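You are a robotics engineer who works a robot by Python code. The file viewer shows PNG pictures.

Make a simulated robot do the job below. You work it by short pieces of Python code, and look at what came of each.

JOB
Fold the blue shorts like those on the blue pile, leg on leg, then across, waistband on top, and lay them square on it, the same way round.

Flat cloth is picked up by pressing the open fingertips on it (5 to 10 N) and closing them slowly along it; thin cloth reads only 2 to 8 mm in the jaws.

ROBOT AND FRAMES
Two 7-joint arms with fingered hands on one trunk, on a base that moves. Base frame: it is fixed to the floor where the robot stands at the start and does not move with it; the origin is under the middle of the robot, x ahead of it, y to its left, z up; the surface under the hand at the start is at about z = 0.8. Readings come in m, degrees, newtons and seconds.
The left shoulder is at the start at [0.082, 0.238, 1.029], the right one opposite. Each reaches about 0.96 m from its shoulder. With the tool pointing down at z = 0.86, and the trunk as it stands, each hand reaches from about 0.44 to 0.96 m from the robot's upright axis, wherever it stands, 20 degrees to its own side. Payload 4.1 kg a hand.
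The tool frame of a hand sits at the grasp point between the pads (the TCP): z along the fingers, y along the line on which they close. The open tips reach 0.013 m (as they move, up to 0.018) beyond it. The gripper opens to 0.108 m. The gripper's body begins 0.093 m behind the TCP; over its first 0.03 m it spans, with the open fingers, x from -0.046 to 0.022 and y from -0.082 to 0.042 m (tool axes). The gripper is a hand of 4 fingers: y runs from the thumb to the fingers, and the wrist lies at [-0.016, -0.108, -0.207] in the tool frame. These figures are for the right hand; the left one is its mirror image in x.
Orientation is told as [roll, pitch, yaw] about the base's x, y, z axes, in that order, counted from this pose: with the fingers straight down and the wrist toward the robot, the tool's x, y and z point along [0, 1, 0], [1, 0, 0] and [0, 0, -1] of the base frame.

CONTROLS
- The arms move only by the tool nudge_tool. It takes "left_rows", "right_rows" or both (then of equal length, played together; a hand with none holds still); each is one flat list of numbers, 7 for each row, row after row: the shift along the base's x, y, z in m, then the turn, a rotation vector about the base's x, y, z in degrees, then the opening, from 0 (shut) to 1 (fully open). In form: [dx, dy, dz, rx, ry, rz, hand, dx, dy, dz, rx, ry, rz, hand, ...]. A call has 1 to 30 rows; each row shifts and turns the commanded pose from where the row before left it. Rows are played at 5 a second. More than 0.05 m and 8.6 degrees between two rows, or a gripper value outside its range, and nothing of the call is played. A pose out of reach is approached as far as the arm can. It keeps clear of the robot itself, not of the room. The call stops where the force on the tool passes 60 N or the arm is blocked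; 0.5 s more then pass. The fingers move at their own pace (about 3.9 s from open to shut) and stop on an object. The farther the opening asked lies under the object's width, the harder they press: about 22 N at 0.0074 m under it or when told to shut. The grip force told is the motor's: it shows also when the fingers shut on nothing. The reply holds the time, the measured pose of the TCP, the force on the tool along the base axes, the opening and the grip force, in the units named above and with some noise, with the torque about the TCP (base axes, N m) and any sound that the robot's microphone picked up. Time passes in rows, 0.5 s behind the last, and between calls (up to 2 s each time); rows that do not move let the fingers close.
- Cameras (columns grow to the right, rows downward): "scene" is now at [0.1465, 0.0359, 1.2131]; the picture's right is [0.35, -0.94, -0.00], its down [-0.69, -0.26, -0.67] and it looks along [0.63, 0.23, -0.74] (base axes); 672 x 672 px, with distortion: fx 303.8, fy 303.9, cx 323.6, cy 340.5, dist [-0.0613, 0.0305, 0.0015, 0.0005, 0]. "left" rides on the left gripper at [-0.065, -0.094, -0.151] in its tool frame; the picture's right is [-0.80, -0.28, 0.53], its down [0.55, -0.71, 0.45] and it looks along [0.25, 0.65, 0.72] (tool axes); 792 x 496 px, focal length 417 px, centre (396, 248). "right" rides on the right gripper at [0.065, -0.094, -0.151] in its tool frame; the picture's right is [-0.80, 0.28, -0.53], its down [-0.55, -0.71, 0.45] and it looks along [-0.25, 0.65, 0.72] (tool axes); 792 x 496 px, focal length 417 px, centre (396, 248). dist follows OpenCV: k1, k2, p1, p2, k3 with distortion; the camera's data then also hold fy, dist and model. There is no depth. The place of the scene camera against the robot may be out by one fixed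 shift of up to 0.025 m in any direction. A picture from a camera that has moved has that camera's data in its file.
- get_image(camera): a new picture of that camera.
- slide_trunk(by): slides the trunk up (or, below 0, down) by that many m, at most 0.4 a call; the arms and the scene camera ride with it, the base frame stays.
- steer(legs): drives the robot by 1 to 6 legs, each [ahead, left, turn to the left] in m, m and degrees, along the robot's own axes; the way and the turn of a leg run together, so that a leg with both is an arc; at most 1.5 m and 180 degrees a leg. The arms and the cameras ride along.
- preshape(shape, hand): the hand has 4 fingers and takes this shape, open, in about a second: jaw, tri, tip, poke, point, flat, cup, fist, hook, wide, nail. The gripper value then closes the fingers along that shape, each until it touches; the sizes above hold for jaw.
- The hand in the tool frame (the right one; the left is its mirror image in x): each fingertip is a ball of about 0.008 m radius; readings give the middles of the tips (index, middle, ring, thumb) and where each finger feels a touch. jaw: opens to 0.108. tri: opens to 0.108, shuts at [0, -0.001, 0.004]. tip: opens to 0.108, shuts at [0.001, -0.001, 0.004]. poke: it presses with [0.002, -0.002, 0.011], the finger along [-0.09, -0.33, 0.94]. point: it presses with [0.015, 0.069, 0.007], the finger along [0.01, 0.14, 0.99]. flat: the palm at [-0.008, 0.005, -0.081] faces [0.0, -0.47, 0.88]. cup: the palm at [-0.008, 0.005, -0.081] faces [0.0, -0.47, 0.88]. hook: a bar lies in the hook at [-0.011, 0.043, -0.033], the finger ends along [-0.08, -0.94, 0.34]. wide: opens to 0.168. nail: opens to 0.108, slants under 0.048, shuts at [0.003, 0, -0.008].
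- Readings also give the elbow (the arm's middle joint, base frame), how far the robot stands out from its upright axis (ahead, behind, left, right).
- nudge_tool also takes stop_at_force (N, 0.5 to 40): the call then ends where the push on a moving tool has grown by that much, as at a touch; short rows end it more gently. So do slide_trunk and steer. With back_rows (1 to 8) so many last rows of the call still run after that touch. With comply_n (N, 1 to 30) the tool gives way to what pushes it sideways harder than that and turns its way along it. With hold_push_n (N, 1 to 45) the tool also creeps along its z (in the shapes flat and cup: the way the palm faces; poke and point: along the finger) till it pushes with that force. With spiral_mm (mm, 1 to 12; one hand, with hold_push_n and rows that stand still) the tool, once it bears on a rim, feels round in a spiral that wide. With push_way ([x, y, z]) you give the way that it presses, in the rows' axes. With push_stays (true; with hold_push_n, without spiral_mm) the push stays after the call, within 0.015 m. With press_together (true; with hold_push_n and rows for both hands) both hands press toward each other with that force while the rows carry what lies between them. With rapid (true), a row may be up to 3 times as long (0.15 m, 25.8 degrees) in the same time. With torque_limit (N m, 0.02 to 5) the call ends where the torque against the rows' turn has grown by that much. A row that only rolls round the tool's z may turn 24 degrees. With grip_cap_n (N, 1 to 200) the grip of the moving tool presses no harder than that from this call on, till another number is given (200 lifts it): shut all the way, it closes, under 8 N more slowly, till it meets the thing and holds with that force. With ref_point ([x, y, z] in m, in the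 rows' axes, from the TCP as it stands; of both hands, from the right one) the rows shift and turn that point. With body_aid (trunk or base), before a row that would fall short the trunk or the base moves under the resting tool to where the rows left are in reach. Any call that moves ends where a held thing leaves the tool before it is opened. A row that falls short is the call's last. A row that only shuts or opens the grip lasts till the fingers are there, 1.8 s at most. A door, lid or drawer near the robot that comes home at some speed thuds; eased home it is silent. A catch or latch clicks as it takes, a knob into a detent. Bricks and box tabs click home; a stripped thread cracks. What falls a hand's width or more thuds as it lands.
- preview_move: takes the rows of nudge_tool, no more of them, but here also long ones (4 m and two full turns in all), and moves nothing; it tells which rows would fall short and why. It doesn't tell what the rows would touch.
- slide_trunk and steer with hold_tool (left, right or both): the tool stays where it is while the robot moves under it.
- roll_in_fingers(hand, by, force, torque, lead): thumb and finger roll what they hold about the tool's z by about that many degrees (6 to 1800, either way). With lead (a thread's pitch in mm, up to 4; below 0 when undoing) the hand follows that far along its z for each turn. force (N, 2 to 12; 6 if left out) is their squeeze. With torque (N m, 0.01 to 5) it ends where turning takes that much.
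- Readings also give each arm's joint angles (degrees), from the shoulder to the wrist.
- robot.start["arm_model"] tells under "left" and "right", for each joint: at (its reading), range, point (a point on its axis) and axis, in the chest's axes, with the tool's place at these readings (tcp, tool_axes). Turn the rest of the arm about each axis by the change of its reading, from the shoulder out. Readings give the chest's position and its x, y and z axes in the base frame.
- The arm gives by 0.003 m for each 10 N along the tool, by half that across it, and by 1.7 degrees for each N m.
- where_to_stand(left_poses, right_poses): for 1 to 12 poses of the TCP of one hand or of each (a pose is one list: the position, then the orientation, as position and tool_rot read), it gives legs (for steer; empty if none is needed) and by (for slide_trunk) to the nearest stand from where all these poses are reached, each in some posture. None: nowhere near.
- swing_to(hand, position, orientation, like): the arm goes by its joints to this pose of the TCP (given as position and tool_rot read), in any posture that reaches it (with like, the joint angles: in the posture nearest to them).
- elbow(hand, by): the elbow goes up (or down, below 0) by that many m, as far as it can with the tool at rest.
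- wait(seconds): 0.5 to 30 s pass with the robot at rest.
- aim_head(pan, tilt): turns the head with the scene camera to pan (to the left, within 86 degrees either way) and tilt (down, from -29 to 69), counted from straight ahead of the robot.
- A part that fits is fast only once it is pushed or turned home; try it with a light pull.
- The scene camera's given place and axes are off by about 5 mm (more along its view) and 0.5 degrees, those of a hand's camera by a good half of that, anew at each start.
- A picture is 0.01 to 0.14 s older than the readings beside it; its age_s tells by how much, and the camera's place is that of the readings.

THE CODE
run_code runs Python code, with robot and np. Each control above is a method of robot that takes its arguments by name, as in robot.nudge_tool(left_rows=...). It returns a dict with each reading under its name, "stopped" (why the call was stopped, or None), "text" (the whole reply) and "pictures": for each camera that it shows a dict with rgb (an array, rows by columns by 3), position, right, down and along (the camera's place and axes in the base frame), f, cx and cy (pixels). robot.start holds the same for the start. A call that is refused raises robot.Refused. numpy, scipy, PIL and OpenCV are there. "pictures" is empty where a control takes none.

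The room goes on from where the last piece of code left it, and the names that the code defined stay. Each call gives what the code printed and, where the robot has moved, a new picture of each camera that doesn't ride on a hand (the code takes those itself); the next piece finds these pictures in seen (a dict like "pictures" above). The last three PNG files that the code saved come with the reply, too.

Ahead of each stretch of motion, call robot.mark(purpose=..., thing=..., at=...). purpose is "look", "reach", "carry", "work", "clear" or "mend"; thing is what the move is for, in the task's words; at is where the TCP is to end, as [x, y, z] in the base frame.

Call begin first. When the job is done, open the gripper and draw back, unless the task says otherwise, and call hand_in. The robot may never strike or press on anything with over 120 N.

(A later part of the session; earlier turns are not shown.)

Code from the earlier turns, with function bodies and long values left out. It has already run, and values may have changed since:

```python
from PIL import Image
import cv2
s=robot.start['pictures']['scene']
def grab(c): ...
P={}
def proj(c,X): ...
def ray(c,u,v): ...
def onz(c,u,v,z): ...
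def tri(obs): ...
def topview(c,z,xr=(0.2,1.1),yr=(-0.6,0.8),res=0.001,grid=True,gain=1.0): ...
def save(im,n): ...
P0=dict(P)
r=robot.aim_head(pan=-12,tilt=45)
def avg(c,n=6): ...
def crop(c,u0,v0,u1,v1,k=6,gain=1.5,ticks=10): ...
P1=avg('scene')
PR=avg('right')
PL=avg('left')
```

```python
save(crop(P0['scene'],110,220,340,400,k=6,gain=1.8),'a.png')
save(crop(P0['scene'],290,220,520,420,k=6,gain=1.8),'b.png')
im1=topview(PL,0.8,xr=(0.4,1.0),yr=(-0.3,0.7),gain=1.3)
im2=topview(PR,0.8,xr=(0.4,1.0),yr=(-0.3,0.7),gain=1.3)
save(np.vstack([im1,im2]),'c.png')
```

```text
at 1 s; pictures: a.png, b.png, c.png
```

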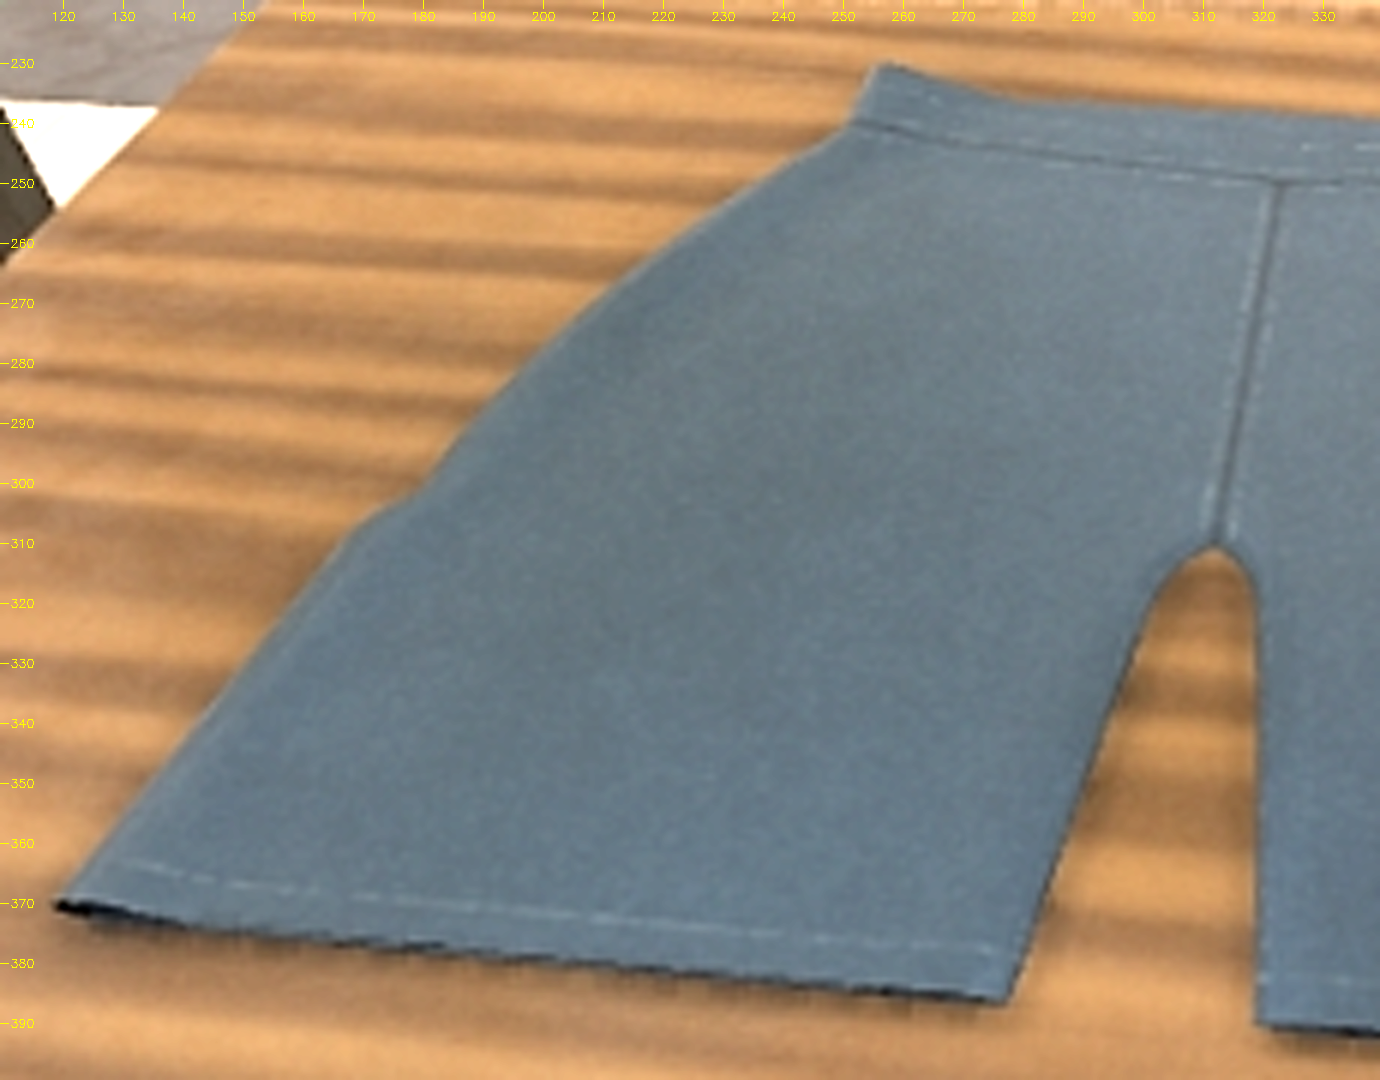

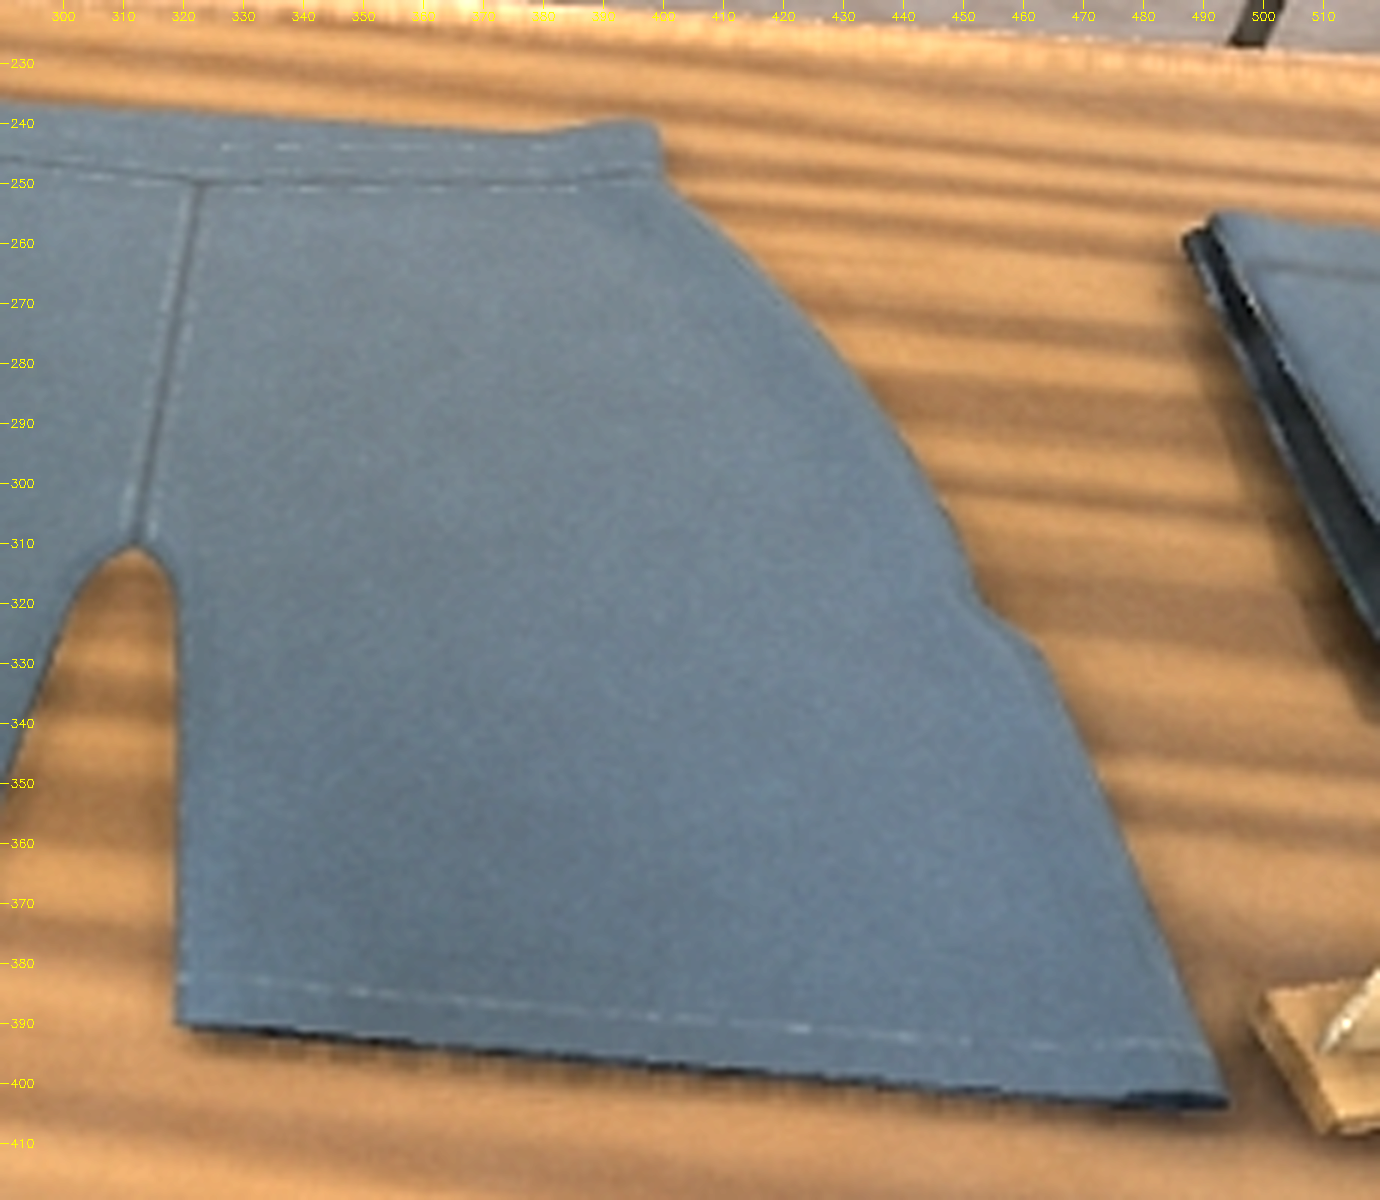

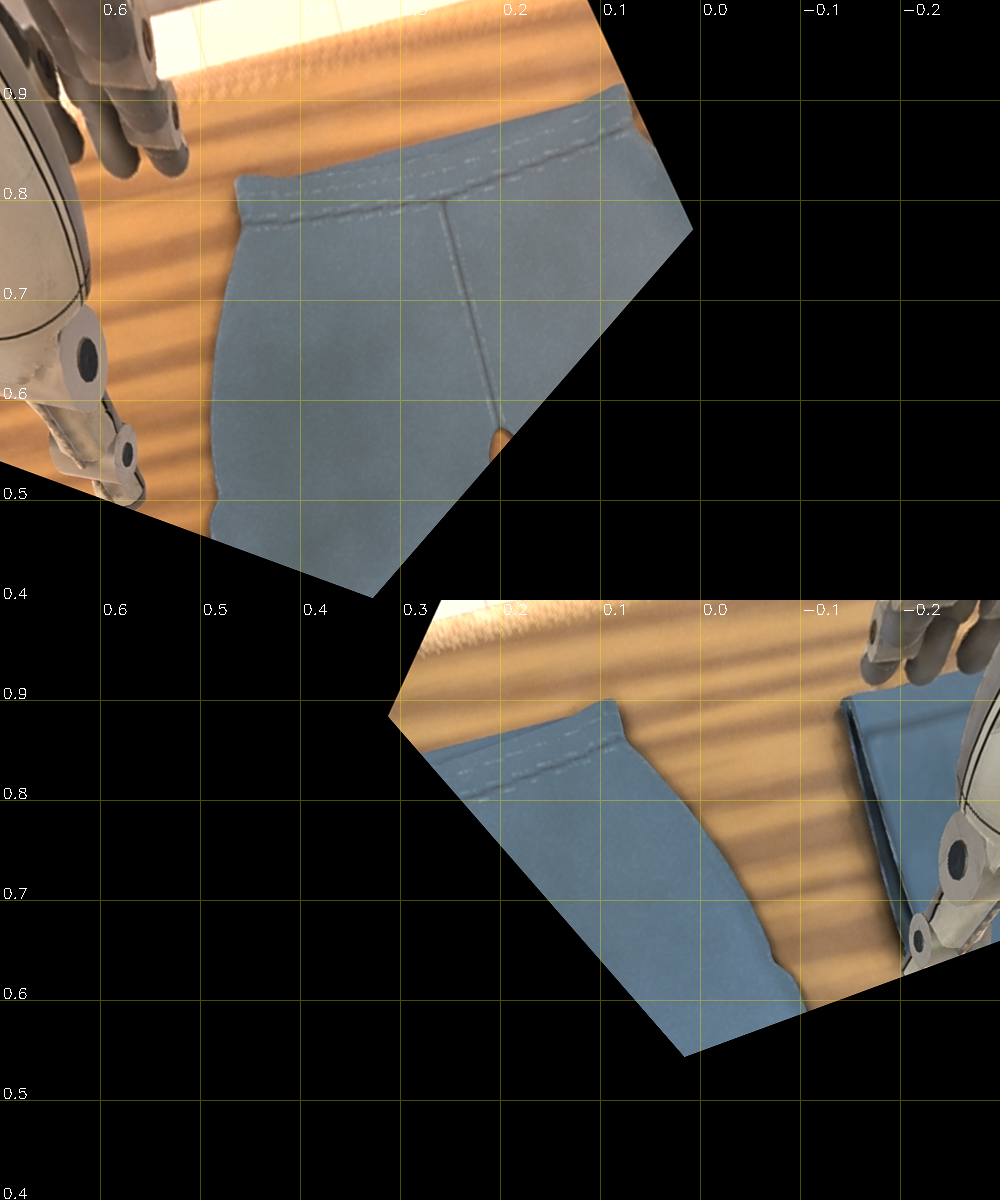

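```python
S0=P0['scene']
def Rz(a):
    a=np.radians(a); return np.array([[np.cos(a),-np.sin(a),0],[np.sin(a),np.cos(a),0],[0,0,1]])
from scipy.spatial.transform import Rotation as Rot
R0=np.array([[0,1,0],[1,0,0],[0,0,-1]],float).T
def toolR(rpy): return Rot.from_euler('xyz',rpy,degrees=True).as_matrix()@R0
def tips(r,h):
    return np.array(r[h+'_position'])+np.array(r[h+'_fingertips'])@toolR(r[h+'_tool_rot']).T
st=robot.start
for h in ['left','right']:
    print(h,tips(st,h).round(4)); print(proj(S0,tips(st,h))[0].round(1)); print(proj(P1,tips(st,h))[0].round(1))
a=crop(S0,85,130,195,200,k=6,gain=1.6); b=crop(S0,495,165,565,235,k=6,gain=1.6); c=crop(P1,275,165,345,235,k=6,gain=1.6)
save(np.hstack([a,b,c]),'a.png')
save(crop(PL,410,0,792,260,k=4,gain=1.5,ticks=20),'b.png')
save(crop(P1,30,250,360,470,k=4,gain=1.6,ticks=20),'c.png')
```

```text
left [[0.5698 0.4364 1.0721]
 [0.57   0.4548 1.0723]
 [0.5696 0.4728 1.0761]
 [0.4463 0.4518 1.0738]]
[[179.4 148.4]
 [170.1 147.2]
 [159.9 143.6]
 [108.6 172.9]]
[[-214.5  220.8]
 [-252.3  219.2]
 [-304.7  212.6]
 [-662.7  280.7]]
right [[ 0.7091 -0.0879  1.0417]
 [ 0.7103 -0.1063  1.0423]
 [ 0.7102 -0.1248  1.0462]
 [ 0.5866 -0.1039  1.0436]]
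[[527.5 181.8]
 [540.8 182.9]
 [555.8 181.9]
 [550.8 216.5]]
[[295.2 183.7]
 [305.6 182.4]
 [316.  179.3]
 [318.1 208.9]]
at 1 s; pictures: a.png, b.png, c.png
```

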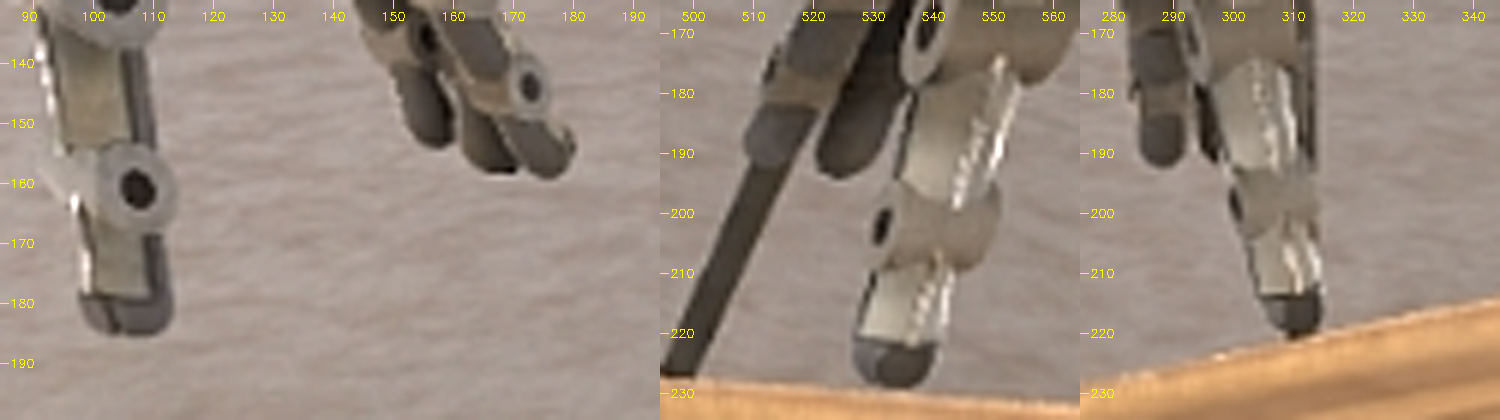

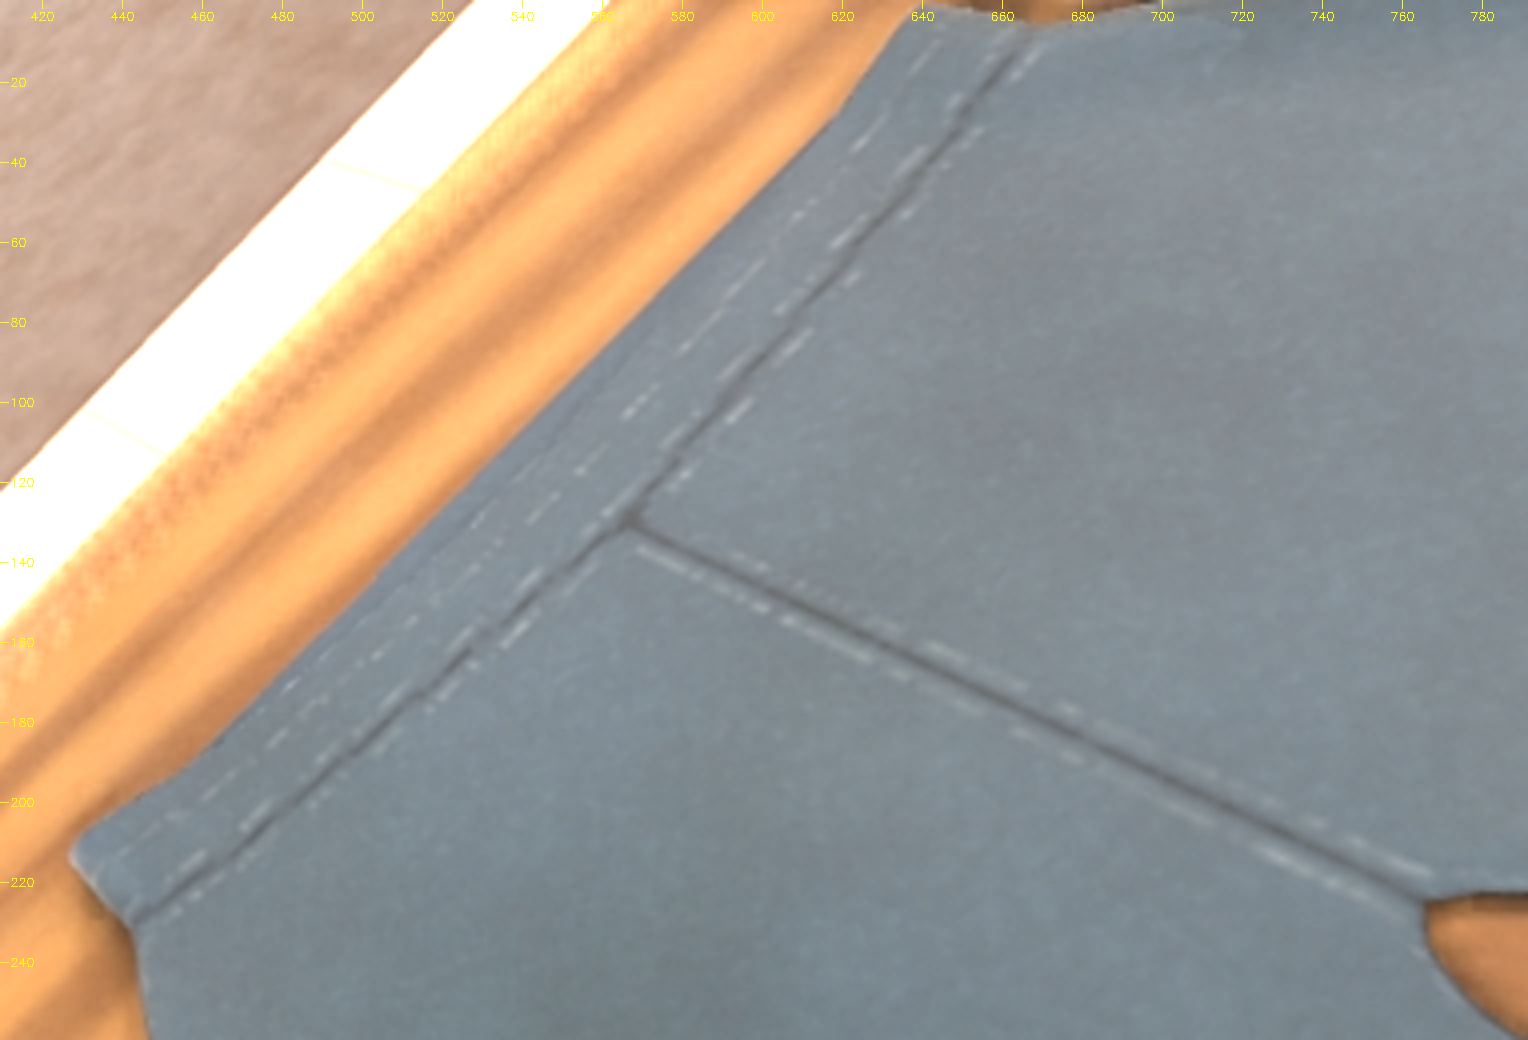

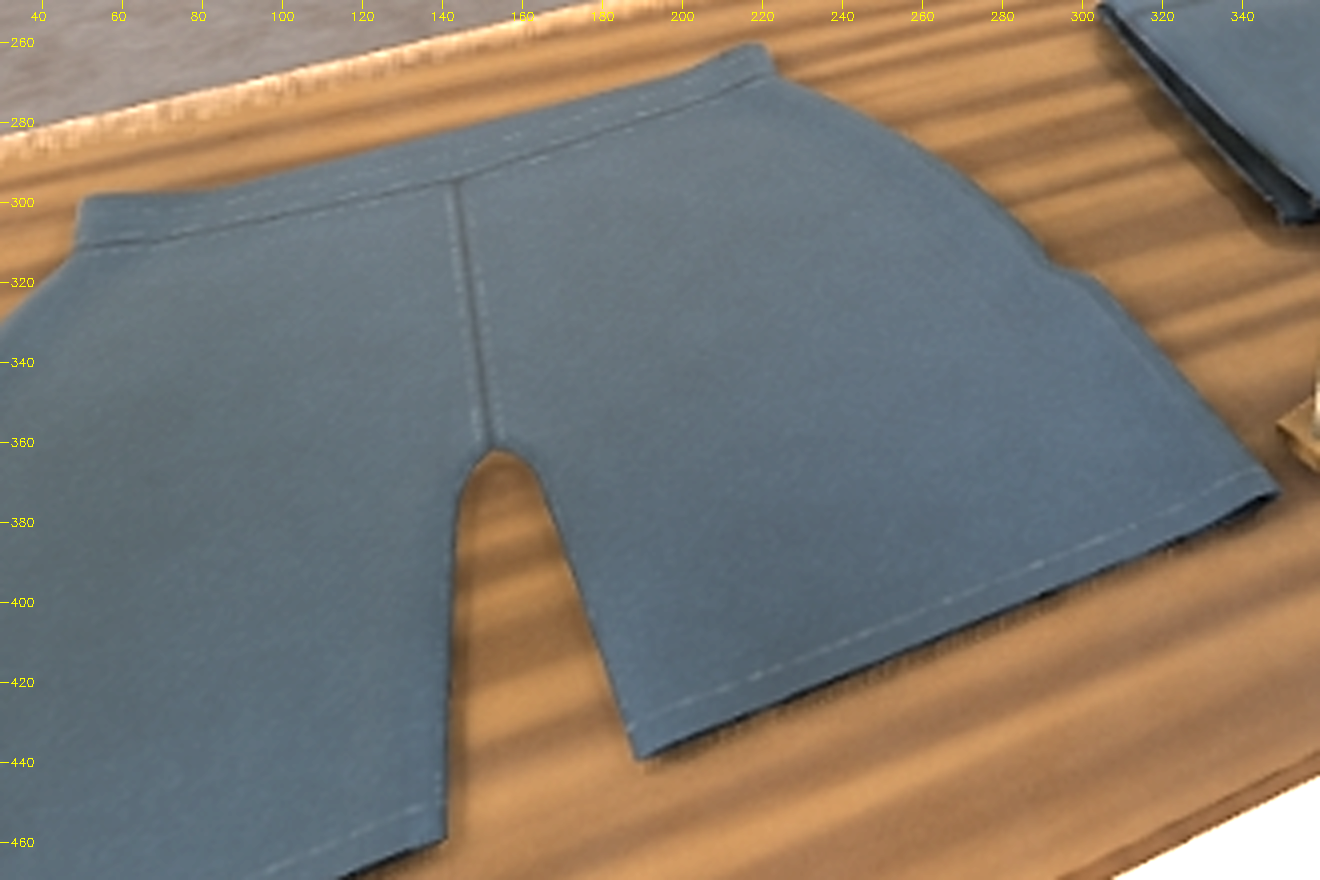

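```python
from scipy.optimize import least_squares
def fixcam(c,par):
    c=dict(c); M=np.stack([c['right'],c['down'],c['along']],1)
    pos=c['position']+M@par[3:6]+par[6:9]
    M2=M@Rot.from_rotvec(par[0:3]).as_matrix()
    c['position']=pos; c['right'],c['down'],c['along']=M2.T
    return c
tl=tips(st,'left'); tr=tips(st,'right')
known=[('S0',tl[0],(175.5,154.3)),('S0',tl[1],(166.3,153.2)),('S0',tl[2],(155.8,149.3)),('S0',tl[3],(105.8,178.7)),
       ('S0',tr[0],(513.5,187)),('S0',tr[1],(525.5,188.8)),('S0',tr[3],(533.7,222.7)),('S1',tr[0],(288,188.2)),('S1',tr[3],(310.2,215))]
feat={'junc':{'S0':(323,249.5),'S1':(143.7,294.2),'L':(567,129.5)},
 'crotch':{'S0':(312,310.5),'S1':(152.7,361.5),'L':(765.5,225)},
 'wl':{'S0':(255.5,230.3),'S1':(50.5,298.5),'L':(426.5,211.5)},
 'wl2':{'S0':(251,239.5),'S1':(48,311.2),'L':(442.5,230.5)},
 'wr':{'S0':(398.3,240),'S1':(220,260.5),'L':(637,1),'R':(216,132)},
 'wr2':{'S0':(400,248),'S1':(223,267.7),'L':(667,6),'R':(206,161)},
 'notch':{'S0':(452.7,319.3),'S1':(292,315.3),'R':(214,413)},
 'pileFL':{'S0':(491.5,255),'S1':(305.5,247.7),'R':(381,243)},
 'hri':{'S0':(318.7,390.3),'S1':(189,439.3)},
 'hli':{'S0':(277.3,386.5),'S1':(141,459.3)},
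 'hro':{'S0':(494.3,403.3),'S1':(349.5,372.7)},
}
cams={'S0':S0,'S1':P1,'L':PL,'R':PR}
names=list(feat)
def unpack(p):
    cs={'S0':fixcam(S0,p[:9]),'S1':fixcam(P1,p[:9]),'L':fixcam(PL,np.r_[p[9:15],0,0,0]),'R':fixcam(PR,np.r_[p[15:21],0,0,0])}
    return cs,p[21:].reshape(-1,3)
def res(p):
    cs,X=unpack(p); o=[]
    for k,x,uv in known: o+=list((proj(cs[k],x)[0]-uv)/0.8)
    for n,x in zip(names,X):
        for k,uv in feat[n].items(): o+=list((proj(cs[k],x)[0]-uv)/0.7)
    o+=list(p[:3]/0.007)+list(p[3:6]/0.005)+list(p[6:9]/0.015)
    for i in (9,15): o+=list(p[i:i+3]/0.004)+list(p[i+3:i+6]/0.003)
    z=dict(zip(names,X[:,2]))
    o+=[(z['hri']-z['crotch'])/0.002,(z['hli']-z['crotch'])/0.002,(z['hro']-z['crotch'])/0.002,(z['junc']-z['crotch'])/0.003]
    return np.array(o)
p0=np.r_[np.zeros(21),np.concatenate([onz(S0,*feat[n]['S0'],0.8) for n in names])]
sol=least_squares(res,p0,x_scale=0.01)
print(sol.cost,np.degrees(sol.x[:3]),sol.x[3:9].round(4),sol.x[9:21].round(4))
cs,X=unpack(sol.x)
for n,x in zip(names,X): print(n,x.round(4))
print(res(sol.x).round(1))
SP=sol.x[:9].copy(); LP=np.r_[sol.x[9:15],0,0,0]; RP=np.r_[sol.x[15:21],0,0,0]
```

```text
16.5125338416995 [-0.28963265  0.29605423  0.01927451] [ 0.0059  0.0028 -0.005   0.0001 -0.0043  0.0114] [-0.0025  0.0005  0.002   0.001   0.0018  0.0001  0.0039  0.0006  0.003
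  0.001  -0.0056 -0.0036]
junc [0.7882 0.2606 0.8076]
crotch [0.5686 0.2044 0.8045]
wl [0.8011 0.4614 0.8184]
wl2 [0.7626 0.4552 0.8121]
wr [0.9018 0.0892 0.8101]
wr2 [0.8626 0.0767 0.8076]
notch [ 0.6445 -0.0703  0.8039]
pileFL [ 0.8941 -0.1406  0.822 ]
hri [0.3943 0.1231 0.8044]
hli [0.3767 0.1893 0.8044]
hro [ 0.4675 -0.1484  0.8047]
[-0.5 -0.4 -0.4 -0.6  0.4 -0.3  0.2  0.6 -0.   0.5  0.9 -0.3 -0.7 -0.3
  0.6  0.6 -0.5 -0.4  0.6  0.1  0.1  0.3 -0.2  0.2  0.  -0.3 -0.3  0.
  0.1 -0.1  0.4 -0.3 -0.2  0.6 -0.  -0.1  0.1 -0.1 -0.1  0.3 -0.  -0.1
  0.5 -0.3 -0.9 -0.9 -0.3  0.1  0.   0.8  0.7  1.2  1.5  0.3  0.5  0.2
 -0.4 -1.5 -0.2 -0.1  0.6 -0.1 -0.1 -0.1 -0.7 -0.1 -1.   0.3  0.8  0.4
  0.3 -0.1 -0.2  0.2  0.2  0.4 -0.3 -0.3 -0.5 -0.1  0.6 -0.1 -0.7  0.7
  0.   1.2  0.6 -1.   0.  -0.3  0.8 -0.6  0.1  0.5  0.3  0.6  0.   1.
  0.2  0.8  0.3 -1.9 -1.2 -0.1 -0.1  0.1  1. ]
at 1 s; pictures: none, as the robot has not moved
```

```python
S0c=cs['S0']; S1c=cs['S1']
pts={n:onz(S0c,*uv,0.804) for n,uv in {'hlo':(118.5,370.5),'hli':(277.3,386.5),'hri':(318.7,390.3),'hro':(494.3,403.3),'crotch':(312,310.5),'junc':(323,249.5),'wc':(324,238.7)}.items()}
d=pts['junc']-pts['crotch']; print(np.degrees(np.arctan2(d[1],d[0])))
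d=pts['hlo']-pts['hro']; print(np.degrees(np.arctan2(d[1],d[0]))-90)
TH=14.3
U=Rz(TH)[:,0]; V=Rz(TH)[:,1]
def uv_(p): p=np.asarray(p); return np.stack([p@U,p@V,p[...,2]],-1)
def xy_(u,v,z): return U*u+V*v+np.array([0,0,z])
for n,p in pts.items(): print(n,uv_(p).round(4))
for n,x in zip(names,X): print(n,uv_(x).round(4))
def tv(c,z,ur=(0.25,1.05),vr=(-0.75,0.55),res=0.001,gain=1.4,grid=0.05,marks=None):
    us=np.arange(ur[1],ur[0],-res); vs=np.arange(vr[1],vr[0],-res)
    VV,UU=np.meshgrid(vs,us)
    Xw=UU[...,None]*U+VV[...,None]*V+np.array([0,0,z])
    uv,dz=proj(c,Xw); uv[dz<0.02]=-100
    if 'dist' in c:
        d=Xw-c['position']; rr=np.hypot(d@c['right'],d@c['down'])/np.maximum(dz,1e-3); uv[rr>1.8]=-100
    im=cv2.remap(c['rgb'],uv[...,0].astype(np.float32),uv[...,1].astype(np.float32),cv2.INTER_CUBIC)
    im=np.clip(im.astype(float)*gain,0,255).astype(np.uint8)
    ov=im.copy()
    for x in np.arange(np.ceil(ur[0]/grid)*grid,ur[1],grid):
        r=int(round((ur[1]-x)/res)); cv2.line(ov,(0,r),(im.shape[1],r),(255,255,0),1)
        for I in (im,ov): cv2.putText(I,'%.2f'%x,(2,r-2),0,0.4,(255,255,255),1)
    for y in np.arange(np.ceil(vr[0]/grid)*grid,vr[1],grid):
        r=int(round((vr[1]-y)/res)); cv2.line(ov,(r,0),(r,im.shape[0]),(255,255,0),1)
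        for I in (im,ov): cv2.putText(I,'%.2f'%y,(r+2,12),0,0.4,(255,255,255),1)
    im=cv2.addWeighted(im,0.78,ov,0.22,0)
    if marks is not None:
        for poly in marks:
            q=np.array([[(vr[1]-p[1])/res,(ur[1]-p[0])/res] for p in poly]).round().astype(np.int32)
            if len(q)==1: cv2.circle(im,tuple(int(t) for t in q[0]),4,(255,0,0),1)
            else: cv2.polylines(im,[q],True,(255,0,0),1)
    return im
save(tv(S0c,0.804),'a.png')
save(tv(S1c,0.822,ur=(0.4,1.0),vr=(-0.8,-0.15),res=0.0006),'b.png')
# sign
for n,a,b in [('topL',(538,359.5),(362.5,322.3)),('topR',(625,349.3),(416,290))]:
    print(n,uv_(onz(S0c,*a,0.87)).round(3),uv_(onz(S1c,*b,0.87)).round(3))
for n,b in [('baseNL',(364,370)),('baseFL',(349,358)),('baseNR',(414.5,332))]:
    print(n,uv_(onz(S1c,*b,0.80)).round(3))
# sign's height: top left corner lies over the foot of the card
foot=onz(S1c,359,358,0.812)
for z in (0.86,0.87,0.88,0.89): print(z,uv_(onz(S1c,362.5,322.3,z)).round(3),uv_(foot).round(3))
```

```text
14.759556721840312
14.545478165419212
hlo [0.4141 0.3749 0.804 ]
hli [0.4125 0.0909 0.804 ]
hri [0.4126 0.0222 0.804 ]
hro [ 0.4168 -0.2603  0.804 ]
crotch [0.6013 0.0577 0.804 ]
junc [0.8344 0.0596 0.804 ]
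wc [0.8886 0.0626 0.804 ]
junc [0.8281 0.0578 0.8076]
crotch [0.6015 0.0577 0.8045]
wl [0.8902 0.2492 0.8184]
wl2 [0.8514 0.2528 0.8121]
wr [ 0.8958 -0.1363  0.8101]
wr2 [ 0.8548 -0.1388  0.8076]
notch [ 0.6071 -0.2273  0.8039]
pileFL [ 0.8317 -0.3571  0.822 ]
hri [0.4125 0.0219 0.8044]
hli [0.4118 0.0904 0.8044]
hro [ 0.4163 -0.2593  0.8047]
topL [ 0.459 -0.31   0.87 ] [ 0.462 -0.306  0.87 ]
topR [ 0.496 -0.459  0.87 ] [ 0.497 -0.455  0.87 ]
baseNL [ 0.413 -0.287  0.8  ]
baseFL [ 0.451 -0.277  0.8  ]
baseNR [ 0.452 -0.434  0.8  ]
0.86 [ 0.471 -0.313  0.86 ] [ 0.434 -0.288  0.812]
0.87 [ 0.462 -0.306  0.87 ] [ 0.434 -0.288  0.812]
0.88 [ 0.453 -0.299  0.88 ] [ 0.434 -0.288  0.812]
0.89 [ 0.444 -0.293  0.89 ] [ 0.434 -0.288  0.812]
at 1 s; pictures: a.png, b.png
```

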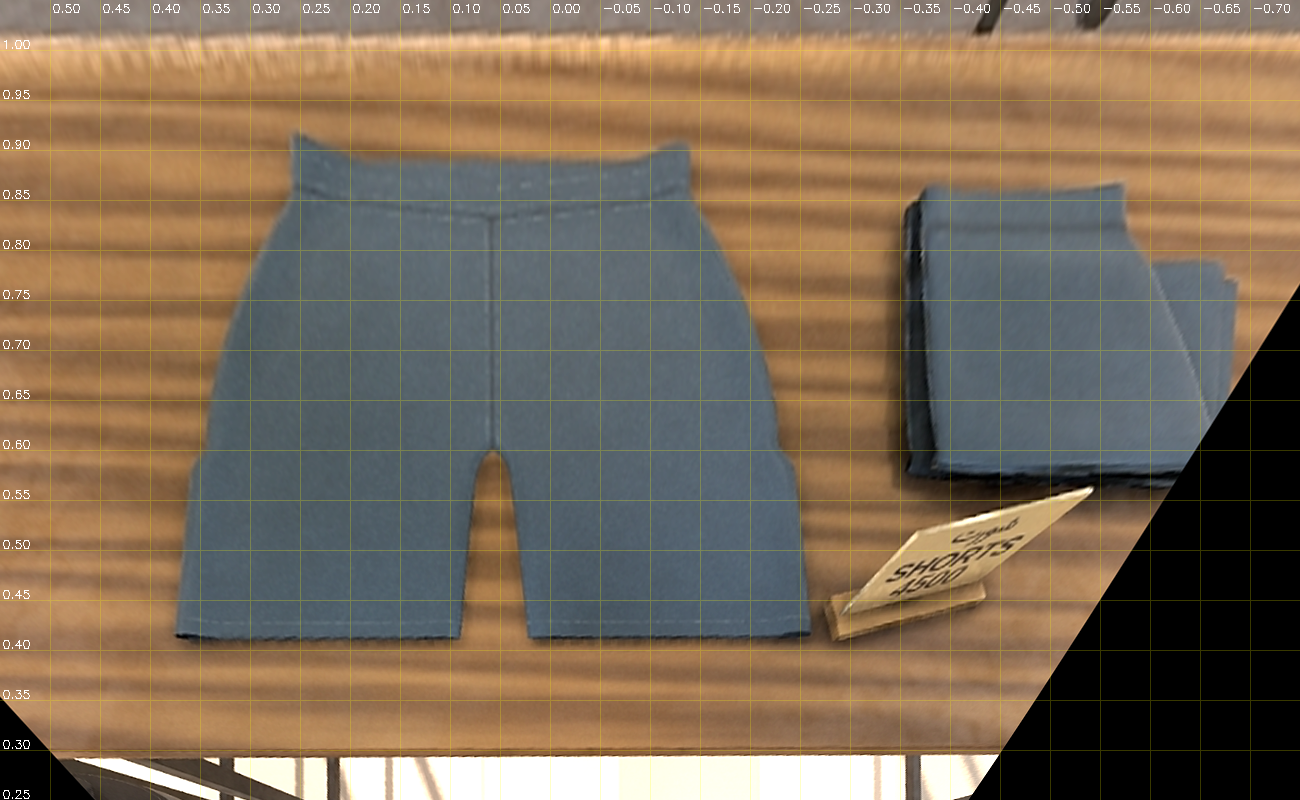

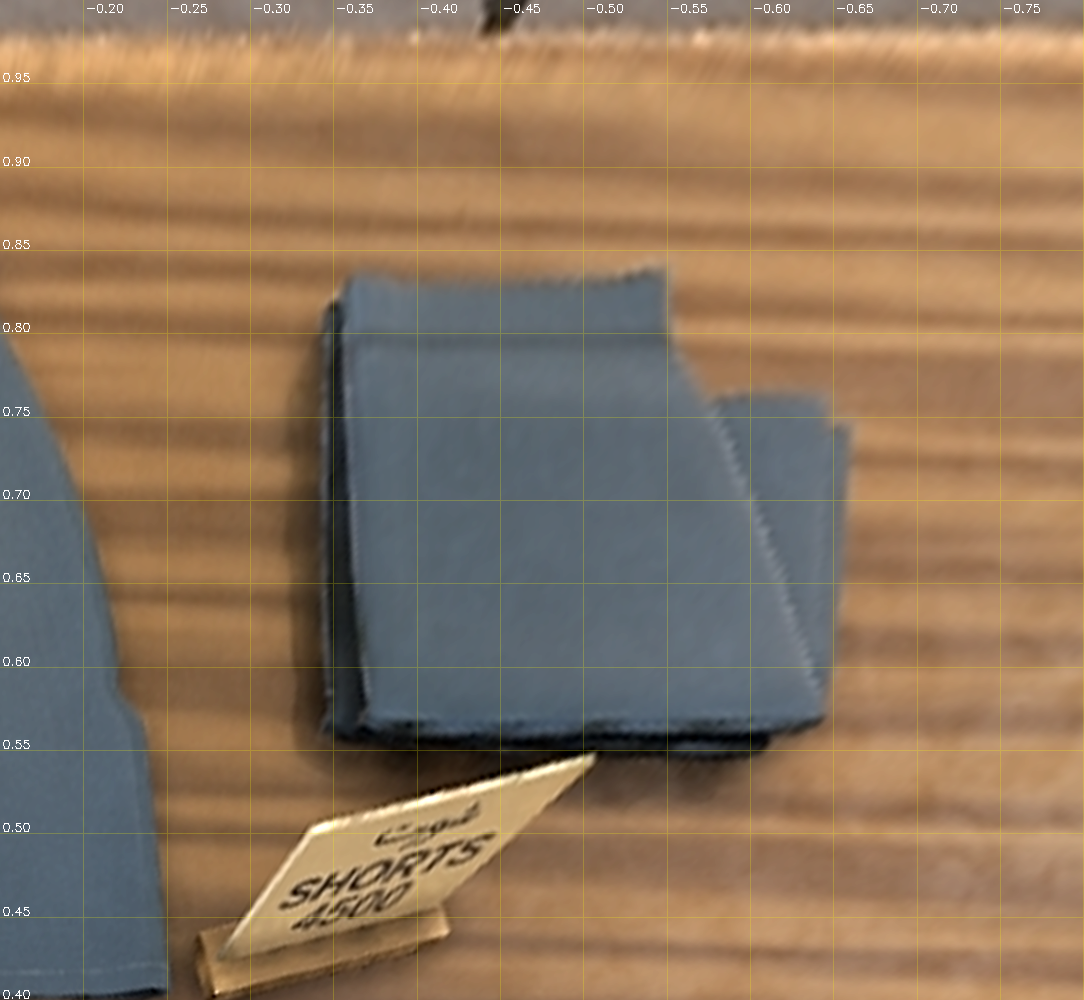

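```python
from scipy.spatial.transform import Slerp
last=r
def pose(r,h): return np.array(r[h+'_position'],float), Rot.from_euler('xyz',r[h+'_tool_rot'],degrees=True)
def ori(yaw,tilt_u=0,tilt_v=0):
    # yaw relative to the table frame; then tilt about U, then about V
    return Rot.from_rotvec(V*np.radians(tilt_v))*Rot.from_rotvec(U*np.radians(tilt_u))*Rot.from_euler('z',yaw+TH,degrees=True)
def rows_from(p0,q0,seq):
    o=[]
    for p,q,g in seq:
        o+=list(np.asarray(p)-p0)+list(np.degrees((q*q0.inv()).as_rotvec()))+[g]
        p0,q0=np.asarray(p),q
    return [float(x) for x in o]
def arc(u,v0,v1,hgt,yaw0,yaw1,t0,t1,n=8,z0=0.815):
    o=[]
    for s in np.linspace(0,1,n+1):
        a=np.pi*s
        o.append((xy_(u,(v0+v1)/2+(v0-v1)/2*np.cos(a),z0+hgt*np.sin(a)),ori(yaw0+(yaw1-yaw0)*s,t0+(t1-t0)*s),0.0))
    return o
def pv(L,Rr,rr=None):
    rr=rr or last
    kw={}
    if L is not None: kw['left_rows']=rows_from(*pose(rr,'left'),L)
    if Rr is not None: kw['right_rows']=rows_from(*pose(rr,'right'),Rr)
    try: o=robot.preview_move(**kw)
    except robot.Refused as e: return 'REFUSED '+str(e)
    return o['text']
for yl,yr in [(0,0),(0,45),(0,90),(-45,90),(-90,90)]:
    L=arc(0.86,0.225,-0.109,0.15,yl,yl,0,0); Rr=arc(0.45,0.345,-0.229,0.24,yr,yr,0,0)
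    L=[(L[0][0]+[0,0,0.08],L[0][1],1)]+L; Rr=[(Rr[0][0]+[0,0,0.08],Rr[0][1],1)]+Rr
    print(yl,yr,pv(L,Rr)); print()
save(tv(S0c,0.0,ur=(-0.2,1.2),vr=(-1.2,1.2),res=0.002,grid=0.2,gain=1),'a.png')
save(tv(S1c,0.0,ur=(-0.2,1.2),vr=(-1.2,1.2),res=0.002,grid=0.2,gain=1),'b.png')
```

```text
0 0 right hand would fall short: row 1, 2, 3, 4, 5 (row 1: the arm would meet the robot's body; short by 0.159 m and 3.0 degrees; another posture of the arm reaches the last pose; with body_aid the robot looks for a place from which the rows are in reach)
left fingertips at the last pose, as now bent (base frame): [[0.919, 0.113, 0.812], [0.916, 0.131, 0.812], [0.911, 0.149, 0.816], [0.797, 0.098, 0.814]]
right fingertips at the last pose, as now bent (base frame): [[0.548, -0.088, 0.812], [0.554, -0.106, 0.812], [0.558, -0.124, 0.816], [0.434, -0.134, 0.814]]

0 45 right hand would fall short: row 1, 2, 3, 4 (row 1: the arm would meet the robot's body; short by 0.083 m and 8.0 degrees; another posture of the arm reaches the last pose; with body_aid the robot looks for a place from which the rows are in reach)
left fingertips at the last pose, as now bent (base frame): [[0.919, 0.113, 0.812], [0.916, 0.131, 0.812], [0.911, 0.149, 0.816], [0.797, 0.098, 0.814]]
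right fingertips at the last pose, as now bent (base frame): [[0.515, -0.055, 0.812], [0.532, -0.064, 0.812], [0.547, -0.073, 0.816], [0.466, -0.168, 0.814]]

0 90 left hand would fall short: row 10 (row 10: the arm would meet the other arm; short by 0.044 m and 0.0 degrees; another posture of the arm reaches the last pose; with body_aid the robot looks for a place from which the rows are in reach)
right hand would fall short: row 1, 2, 3, 4, 5, 6, 7, 8, 9, 10 (row 1: joint 7 at its end (1 is at the shoulder); short by 0.124 m and 21.0 degrees; another posture of the arm reaches the last pose; with body_aid the robot looks for a place from which the rows are in reach)
left fingertips at the last pose, as now bent (base frame): [[0.919, 0.113, 0.812], [0.916, 0.131, 0.812], [0.911, 0.149, 0.816], [0.797, 0.098, 0.814]]
right fingertips at the last pose, as now bent (base frame): [[0.468, -0.055, 0.812], [0.486, -0.049, 0.812], [0.503, -0.045, 0.816], [0.513, -0.169, 0.814]]

-45 90 right hand would fall short: row 1, 2, 3, 4, 5, 6, 7, 8, 9, 10 (row 1: joint 7 at its end (1 is at the shoulder); short by 0.124 m and 21.0 degrees; another posture of the arm reaches the last pose; with body_aid the robot looks for a place from which the rows are in reach)
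left fingertips at the last pose, as now bent (base frame): [[0.906, 0.067, 0.812], [0.917, 0.083, 0.812], [0.926, 0.099, 0.816], [0.809, 0.143, 0.814]]
right fingertips at the last pose, as now bent (base frame): [[0.468, -0.055, 0.812], [0.486, -0.049, 0.812], [0.503, -0.045, 0.816], [0.513, -0.169, 0.814]]

-90 90 left hand would fall short: row 1, 2, 3, 4, 5, 6, 7, 8, 9, 10 (row 1: the arm would meet the other arm; short by 0.025 m and 6.0 degrees; no clear posture reaches the last pose from here; it does with the base 0.1 m ahead and 0.0 to the left; it does with the tool turned by [7.0, -29.0, 0.0] degrees about the base axes; with body_aid the robot looks for a place from which the rows are in reach)
right hand would fall short: row 1, 2, 3, 4, 5, 6, 7, 8, 9, 10 (row 1: joint 7 at its end (1 is at the shoulder); short by 0.124 m and 21.0 degrees; another posture of the arm reaches the last pose; with body_aid the robot looks for a place from which the rows are in reach)
left fingertips at the last pose, as now bent (base frame): [[0.864, 0.045, 0.812], [0.883, 0.049, 0.812], [0.901, 0.053, 0.816], [0.85, 0.167, 0.814]]
right fingertips at the last pose, as now bent (base frame): [[0.468, -0.055, 0.812], [0.486, -0.049, 0.812], [0.503, -0.045, 0.816], [0.513, -0.169, 0.814]]
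at 1 s; pictures: scene, a.png, b.png
```

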